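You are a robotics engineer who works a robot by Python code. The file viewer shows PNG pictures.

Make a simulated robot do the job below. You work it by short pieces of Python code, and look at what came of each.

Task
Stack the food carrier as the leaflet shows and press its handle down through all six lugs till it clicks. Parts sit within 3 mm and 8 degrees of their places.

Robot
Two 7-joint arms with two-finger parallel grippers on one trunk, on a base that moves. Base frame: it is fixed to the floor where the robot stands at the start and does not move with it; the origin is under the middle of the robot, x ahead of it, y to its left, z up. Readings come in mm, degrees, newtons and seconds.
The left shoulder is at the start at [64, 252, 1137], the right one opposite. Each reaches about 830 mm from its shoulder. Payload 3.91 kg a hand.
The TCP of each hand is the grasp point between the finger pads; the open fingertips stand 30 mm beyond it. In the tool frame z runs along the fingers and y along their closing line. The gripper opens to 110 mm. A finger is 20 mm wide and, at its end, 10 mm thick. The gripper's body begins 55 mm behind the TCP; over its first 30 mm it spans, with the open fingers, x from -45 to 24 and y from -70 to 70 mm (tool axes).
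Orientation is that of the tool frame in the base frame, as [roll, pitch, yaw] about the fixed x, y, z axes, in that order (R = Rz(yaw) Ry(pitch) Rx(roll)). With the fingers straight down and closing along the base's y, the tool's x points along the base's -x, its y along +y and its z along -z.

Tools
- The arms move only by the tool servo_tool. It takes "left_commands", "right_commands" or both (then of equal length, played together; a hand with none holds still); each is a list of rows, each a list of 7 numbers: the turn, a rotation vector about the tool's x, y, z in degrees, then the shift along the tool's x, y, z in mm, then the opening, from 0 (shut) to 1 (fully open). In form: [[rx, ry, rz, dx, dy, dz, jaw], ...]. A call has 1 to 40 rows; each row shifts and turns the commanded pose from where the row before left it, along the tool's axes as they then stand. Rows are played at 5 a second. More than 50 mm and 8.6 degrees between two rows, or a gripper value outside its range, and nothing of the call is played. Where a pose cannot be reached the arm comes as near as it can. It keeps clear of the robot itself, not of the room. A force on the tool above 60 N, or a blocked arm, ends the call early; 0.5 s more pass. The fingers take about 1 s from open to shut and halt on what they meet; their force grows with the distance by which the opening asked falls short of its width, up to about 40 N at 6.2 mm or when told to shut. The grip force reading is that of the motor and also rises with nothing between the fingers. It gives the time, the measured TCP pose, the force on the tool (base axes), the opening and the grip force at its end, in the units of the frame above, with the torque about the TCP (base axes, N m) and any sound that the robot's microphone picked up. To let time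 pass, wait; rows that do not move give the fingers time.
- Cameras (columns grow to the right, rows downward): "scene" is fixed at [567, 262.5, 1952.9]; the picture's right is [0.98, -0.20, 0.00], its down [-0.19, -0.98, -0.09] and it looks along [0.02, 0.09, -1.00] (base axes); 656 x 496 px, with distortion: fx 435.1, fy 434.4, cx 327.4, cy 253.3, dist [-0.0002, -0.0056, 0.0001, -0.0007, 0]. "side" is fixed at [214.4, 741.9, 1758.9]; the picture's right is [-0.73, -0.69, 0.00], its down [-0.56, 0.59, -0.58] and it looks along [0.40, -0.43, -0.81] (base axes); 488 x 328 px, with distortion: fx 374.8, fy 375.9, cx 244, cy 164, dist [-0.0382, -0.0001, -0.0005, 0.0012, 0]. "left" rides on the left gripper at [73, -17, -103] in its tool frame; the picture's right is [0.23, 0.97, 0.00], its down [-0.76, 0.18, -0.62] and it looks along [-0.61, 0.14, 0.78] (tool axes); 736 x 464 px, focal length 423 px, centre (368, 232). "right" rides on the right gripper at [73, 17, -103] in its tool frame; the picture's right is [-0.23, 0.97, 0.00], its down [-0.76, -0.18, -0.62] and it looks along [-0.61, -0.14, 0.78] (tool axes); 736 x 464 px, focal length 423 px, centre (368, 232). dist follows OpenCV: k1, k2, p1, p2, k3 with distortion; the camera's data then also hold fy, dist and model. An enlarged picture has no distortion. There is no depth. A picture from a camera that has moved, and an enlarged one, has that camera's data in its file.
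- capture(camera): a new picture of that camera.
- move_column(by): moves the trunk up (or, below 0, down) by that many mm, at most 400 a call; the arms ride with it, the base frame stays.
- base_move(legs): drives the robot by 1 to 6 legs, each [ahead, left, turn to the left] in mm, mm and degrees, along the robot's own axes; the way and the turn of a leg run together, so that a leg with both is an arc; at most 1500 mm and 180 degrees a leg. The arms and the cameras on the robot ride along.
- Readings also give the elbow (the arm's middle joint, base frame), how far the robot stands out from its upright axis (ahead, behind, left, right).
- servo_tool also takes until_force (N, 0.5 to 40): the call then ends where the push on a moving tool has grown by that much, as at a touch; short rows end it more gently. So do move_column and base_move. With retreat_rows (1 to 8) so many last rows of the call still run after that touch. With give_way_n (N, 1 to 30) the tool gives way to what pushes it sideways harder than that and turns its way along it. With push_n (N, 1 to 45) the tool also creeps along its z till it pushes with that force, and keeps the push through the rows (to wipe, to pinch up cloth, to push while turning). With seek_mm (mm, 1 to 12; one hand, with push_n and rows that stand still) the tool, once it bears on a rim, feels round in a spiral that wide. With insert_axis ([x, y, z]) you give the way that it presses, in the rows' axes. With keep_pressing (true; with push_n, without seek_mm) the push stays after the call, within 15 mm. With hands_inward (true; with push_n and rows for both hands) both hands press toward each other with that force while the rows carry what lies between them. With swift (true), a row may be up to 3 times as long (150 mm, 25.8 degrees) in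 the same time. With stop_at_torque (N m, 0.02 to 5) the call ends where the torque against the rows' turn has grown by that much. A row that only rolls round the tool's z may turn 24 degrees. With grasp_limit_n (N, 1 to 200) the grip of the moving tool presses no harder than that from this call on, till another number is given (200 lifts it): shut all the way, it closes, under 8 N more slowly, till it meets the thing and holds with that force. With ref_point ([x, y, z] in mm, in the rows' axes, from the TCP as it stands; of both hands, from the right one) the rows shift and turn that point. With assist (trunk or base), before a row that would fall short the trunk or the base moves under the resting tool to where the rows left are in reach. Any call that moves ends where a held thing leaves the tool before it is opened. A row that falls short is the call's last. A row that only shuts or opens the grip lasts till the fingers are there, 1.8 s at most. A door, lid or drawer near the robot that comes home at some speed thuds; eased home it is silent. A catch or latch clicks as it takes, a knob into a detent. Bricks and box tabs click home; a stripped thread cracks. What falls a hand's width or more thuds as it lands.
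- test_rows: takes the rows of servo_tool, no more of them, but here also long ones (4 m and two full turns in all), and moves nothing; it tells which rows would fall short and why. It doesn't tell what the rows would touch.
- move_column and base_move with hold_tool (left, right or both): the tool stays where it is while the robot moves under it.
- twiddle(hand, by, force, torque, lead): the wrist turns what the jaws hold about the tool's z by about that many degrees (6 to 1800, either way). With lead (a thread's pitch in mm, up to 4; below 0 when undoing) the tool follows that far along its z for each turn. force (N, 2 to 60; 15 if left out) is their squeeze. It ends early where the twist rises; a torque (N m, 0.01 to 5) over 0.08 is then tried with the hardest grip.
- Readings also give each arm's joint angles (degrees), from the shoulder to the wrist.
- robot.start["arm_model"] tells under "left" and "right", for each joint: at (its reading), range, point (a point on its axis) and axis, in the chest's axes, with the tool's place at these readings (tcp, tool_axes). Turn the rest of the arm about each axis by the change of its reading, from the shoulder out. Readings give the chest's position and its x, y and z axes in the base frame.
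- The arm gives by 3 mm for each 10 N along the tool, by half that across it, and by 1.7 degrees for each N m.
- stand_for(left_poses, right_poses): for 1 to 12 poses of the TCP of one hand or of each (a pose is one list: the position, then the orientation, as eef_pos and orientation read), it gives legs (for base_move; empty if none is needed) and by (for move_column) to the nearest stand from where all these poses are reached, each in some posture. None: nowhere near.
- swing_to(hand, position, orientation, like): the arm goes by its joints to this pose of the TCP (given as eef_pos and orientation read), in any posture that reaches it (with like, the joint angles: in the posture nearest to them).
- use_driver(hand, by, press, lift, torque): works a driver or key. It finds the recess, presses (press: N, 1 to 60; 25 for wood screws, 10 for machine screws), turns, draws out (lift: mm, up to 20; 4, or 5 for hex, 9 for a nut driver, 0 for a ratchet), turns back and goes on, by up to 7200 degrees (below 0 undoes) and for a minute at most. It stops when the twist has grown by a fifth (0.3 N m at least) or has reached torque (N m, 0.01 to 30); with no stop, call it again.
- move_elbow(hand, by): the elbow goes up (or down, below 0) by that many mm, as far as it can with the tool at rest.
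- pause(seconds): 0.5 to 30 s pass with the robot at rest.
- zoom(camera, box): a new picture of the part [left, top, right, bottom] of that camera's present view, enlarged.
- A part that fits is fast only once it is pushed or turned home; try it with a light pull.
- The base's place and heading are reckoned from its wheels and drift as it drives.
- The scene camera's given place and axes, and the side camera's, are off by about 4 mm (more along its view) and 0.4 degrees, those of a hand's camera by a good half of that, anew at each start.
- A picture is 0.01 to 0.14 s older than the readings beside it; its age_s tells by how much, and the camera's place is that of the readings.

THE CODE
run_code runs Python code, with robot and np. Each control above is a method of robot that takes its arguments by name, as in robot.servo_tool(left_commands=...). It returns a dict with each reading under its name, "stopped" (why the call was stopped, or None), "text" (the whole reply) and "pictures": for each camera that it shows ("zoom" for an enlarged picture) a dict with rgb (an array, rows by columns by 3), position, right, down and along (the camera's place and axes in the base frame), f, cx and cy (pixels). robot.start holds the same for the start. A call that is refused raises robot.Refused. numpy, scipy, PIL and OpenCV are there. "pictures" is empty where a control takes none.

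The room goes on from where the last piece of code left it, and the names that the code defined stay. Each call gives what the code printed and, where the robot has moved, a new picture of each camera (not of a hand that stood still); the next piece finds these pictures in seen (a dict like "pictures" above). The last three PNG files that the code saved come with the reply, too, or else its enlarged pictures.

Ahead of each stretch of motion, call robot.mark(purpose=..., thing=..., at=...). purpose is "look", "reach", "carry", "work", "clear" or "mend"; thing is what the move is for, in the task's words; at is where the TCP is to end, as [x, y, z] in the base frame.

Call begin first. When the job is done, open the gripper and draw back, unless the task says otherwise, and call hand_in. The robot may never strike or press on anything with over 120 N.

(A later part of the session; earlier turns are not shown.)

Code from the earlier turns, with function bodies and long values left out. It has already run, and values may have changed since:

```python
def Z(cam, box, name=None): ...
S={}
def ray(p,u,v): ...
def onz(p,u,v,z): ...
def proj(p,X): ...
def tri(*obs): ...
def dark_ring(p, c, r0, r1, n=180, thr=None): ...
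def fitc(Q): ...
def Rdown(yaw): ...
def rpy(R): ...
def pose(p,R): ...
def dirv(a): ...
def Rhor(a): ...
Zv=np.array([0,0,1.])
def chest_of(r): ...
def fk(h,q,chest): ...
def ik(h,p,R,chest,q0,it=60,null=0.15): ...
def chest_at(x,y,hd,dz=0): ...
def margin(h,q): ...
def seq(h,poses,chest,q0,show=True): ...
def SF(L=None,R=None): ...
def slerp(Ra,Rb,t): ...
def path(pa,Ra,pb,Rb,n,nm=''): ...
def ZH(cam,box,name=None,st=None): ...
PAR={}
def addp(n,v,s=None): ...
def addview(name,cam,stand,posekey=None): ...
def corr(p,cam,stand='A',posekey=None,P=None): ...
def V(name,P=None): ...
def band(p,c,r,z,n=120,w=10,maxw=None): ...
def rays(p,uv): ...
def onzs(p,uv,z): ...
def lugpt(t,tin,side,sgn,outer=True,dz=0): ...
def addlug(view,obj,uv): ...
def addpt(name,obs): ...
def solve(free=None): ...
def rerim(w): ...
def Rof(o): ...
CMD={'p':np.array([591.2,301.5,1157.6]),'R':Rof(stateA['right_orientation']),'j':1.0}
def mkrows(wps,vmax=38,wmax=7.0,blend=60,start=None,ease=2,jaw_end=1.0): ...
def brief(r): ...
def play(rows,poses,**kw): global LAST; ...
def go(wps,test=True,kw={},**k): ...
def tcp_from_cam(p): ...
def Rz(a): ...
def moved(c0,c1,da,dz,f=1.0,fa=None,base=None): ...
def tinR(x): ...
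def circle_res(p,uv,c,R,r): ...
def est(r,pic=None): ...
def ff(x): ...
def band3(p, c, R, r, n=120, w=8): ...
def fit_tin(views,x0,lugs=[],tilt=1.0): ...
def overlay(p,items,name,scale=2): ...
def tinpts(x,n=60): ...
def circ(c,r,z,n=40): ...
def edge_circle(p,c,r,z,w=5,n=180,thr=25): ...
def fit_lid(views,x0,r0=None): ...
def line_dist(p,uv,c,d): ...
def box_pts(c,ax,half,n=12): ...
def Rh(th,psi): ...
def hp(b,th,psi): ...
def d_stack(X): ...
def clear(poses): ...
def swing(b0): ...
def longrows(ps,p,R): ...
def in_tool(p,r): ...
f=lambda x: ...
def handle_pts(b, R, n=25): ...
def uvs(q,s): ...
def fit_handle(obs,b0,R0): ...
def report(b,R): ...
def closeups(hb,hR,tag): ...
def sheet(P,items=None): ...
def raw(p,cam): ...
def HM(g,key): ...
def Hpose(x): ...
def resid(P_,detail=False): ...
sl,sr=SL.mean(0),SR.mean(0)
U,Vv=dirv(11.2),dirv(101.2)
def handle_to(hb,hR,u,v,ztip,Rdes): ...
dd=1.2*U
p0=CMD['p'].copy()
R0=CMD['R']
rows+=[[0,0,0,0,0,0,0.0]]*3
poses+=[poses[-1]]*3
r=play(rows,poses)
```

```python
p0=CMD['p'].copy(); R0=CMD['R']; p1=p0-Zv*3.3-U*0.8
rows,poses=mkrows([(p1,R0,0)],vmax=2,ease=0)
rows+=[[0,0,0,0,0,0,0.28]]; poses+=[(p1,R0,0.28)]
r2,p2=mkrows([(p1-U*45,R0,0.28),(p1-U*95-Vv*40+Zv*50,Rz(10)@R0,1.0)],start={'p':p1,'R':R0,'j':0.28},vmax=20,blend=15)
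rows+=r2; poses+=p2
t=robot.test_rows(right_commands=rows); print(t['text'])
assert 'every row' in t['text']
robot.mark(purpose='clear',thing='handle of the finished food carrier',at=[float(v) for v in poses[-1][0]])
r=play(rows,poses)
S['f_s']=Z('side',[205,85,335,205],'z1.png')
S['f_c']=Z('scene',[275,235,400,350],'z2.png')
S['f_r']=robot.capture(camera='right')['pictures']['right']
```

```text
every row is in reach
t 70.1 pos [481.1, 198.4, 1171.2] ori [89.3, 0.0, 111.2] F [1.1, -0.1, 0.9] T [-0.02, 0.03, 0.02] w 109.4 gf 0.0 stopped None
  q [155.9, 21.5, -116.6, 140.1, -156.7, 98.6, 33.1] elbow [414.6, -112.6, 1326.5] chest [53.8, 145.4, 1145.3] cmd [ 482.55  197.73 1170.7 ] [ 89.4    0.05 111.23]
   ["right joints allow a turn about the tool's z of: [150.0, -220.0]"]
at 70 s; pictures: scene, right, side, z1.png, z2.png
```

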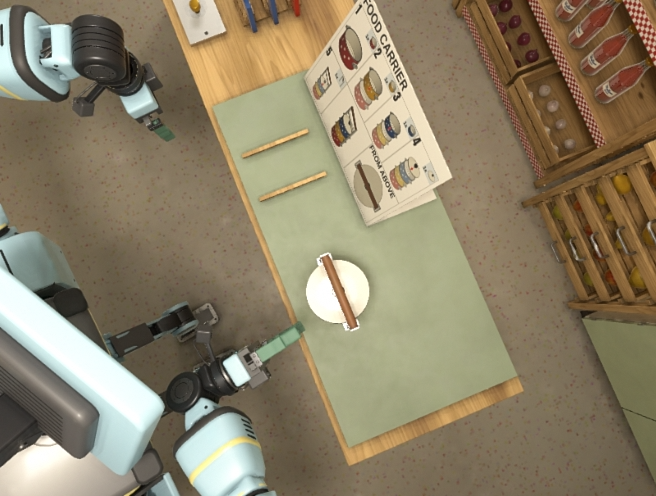

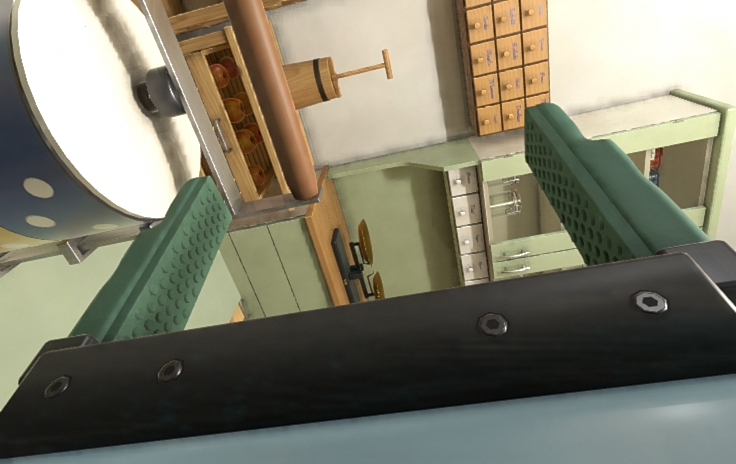

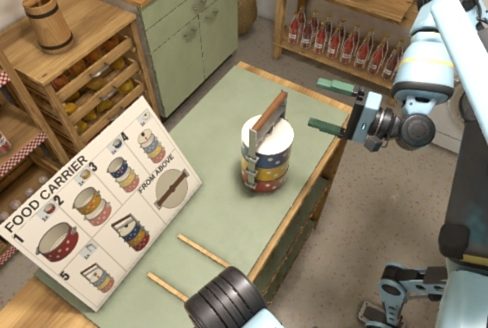

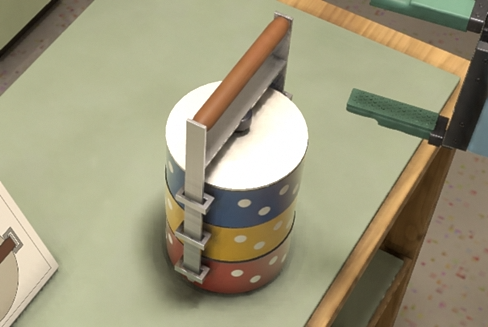

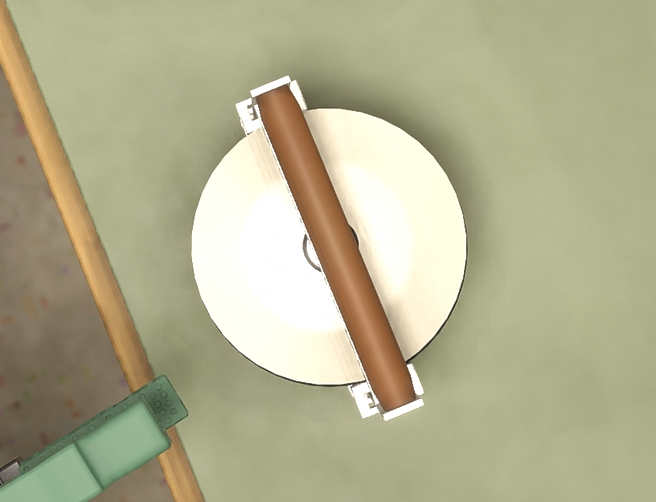

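```python
S['f_r2']=Z('right',[0,170,200,296],'z3.png')
hb4=np.r_[(sl+sr)[:2]/2,1120.5]; hR4=Rhor(11.25)
P=closeups(hb4,hR4,'v3')
rc=PAR['red']; zr=PAR['tin'][1]
its=[(handle_pts(hb4,hR4,6),(255,0,0))]+[(tinpts([rc[0],rc[1],zr+57.8*i,rc[2]]),(0,255,0)) for i in range(3)]
sheet(P,its)
pc=corr(S['f_c'],'scene'); ps=corr(S['f_s'],'side')
print('lid',fit_lid([pc,ps],[587.3,259.5,1046],65.1),'red',rc)
```

```text
{'cL': (502, 656, 3), 'cR': (502, 656, 3), 'sLt': (327, 488, 3), 'sRt': (327, 488, 3), 'sLh': (327, 488, 3), 'sRh': (327, 488, 3)}
n [159, 149] [0.1, 0.25]
lid [ 587.12  260.05 1046.65   64.98] red [587.73 259.65 101.23]
at 70 s; pictures: z3.png, z1.png, z2.png
```

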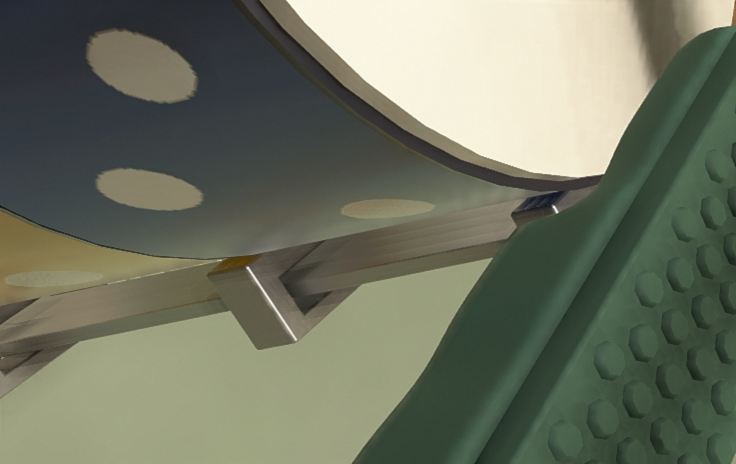

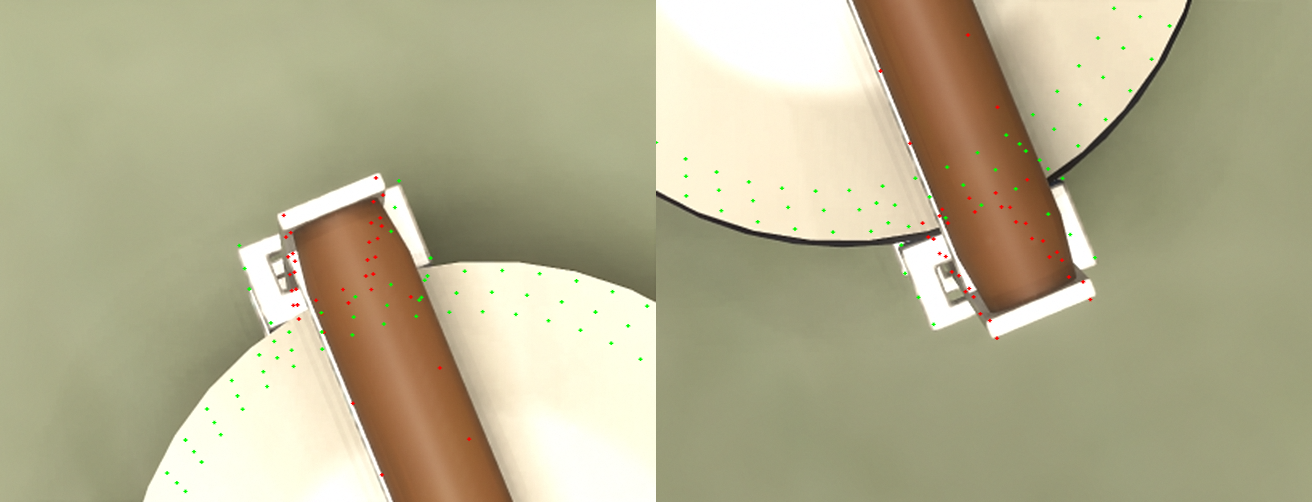

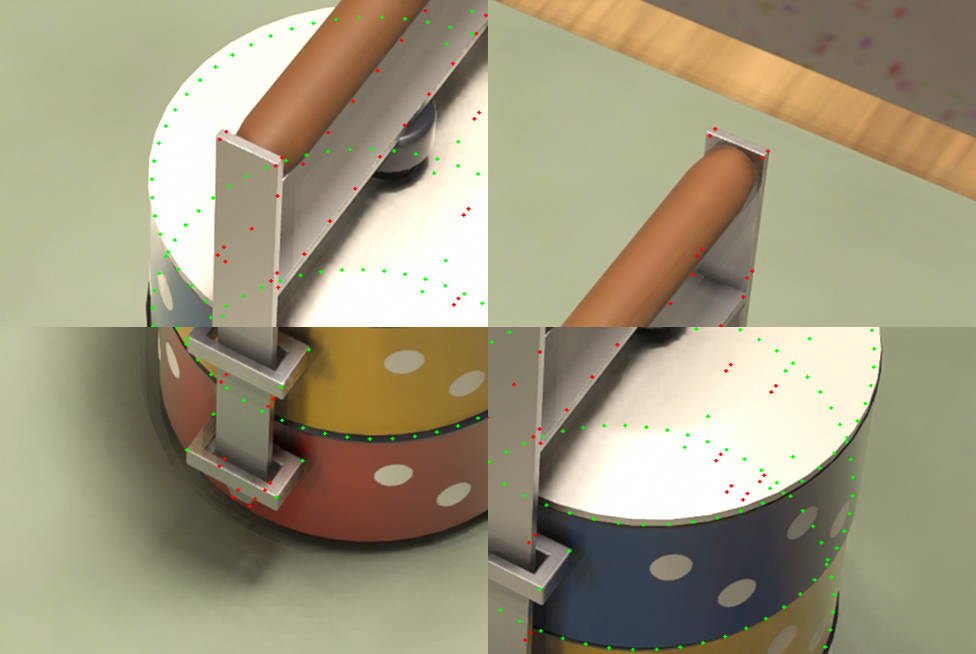

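Request:
hand_in()

```text
Handed in.
```

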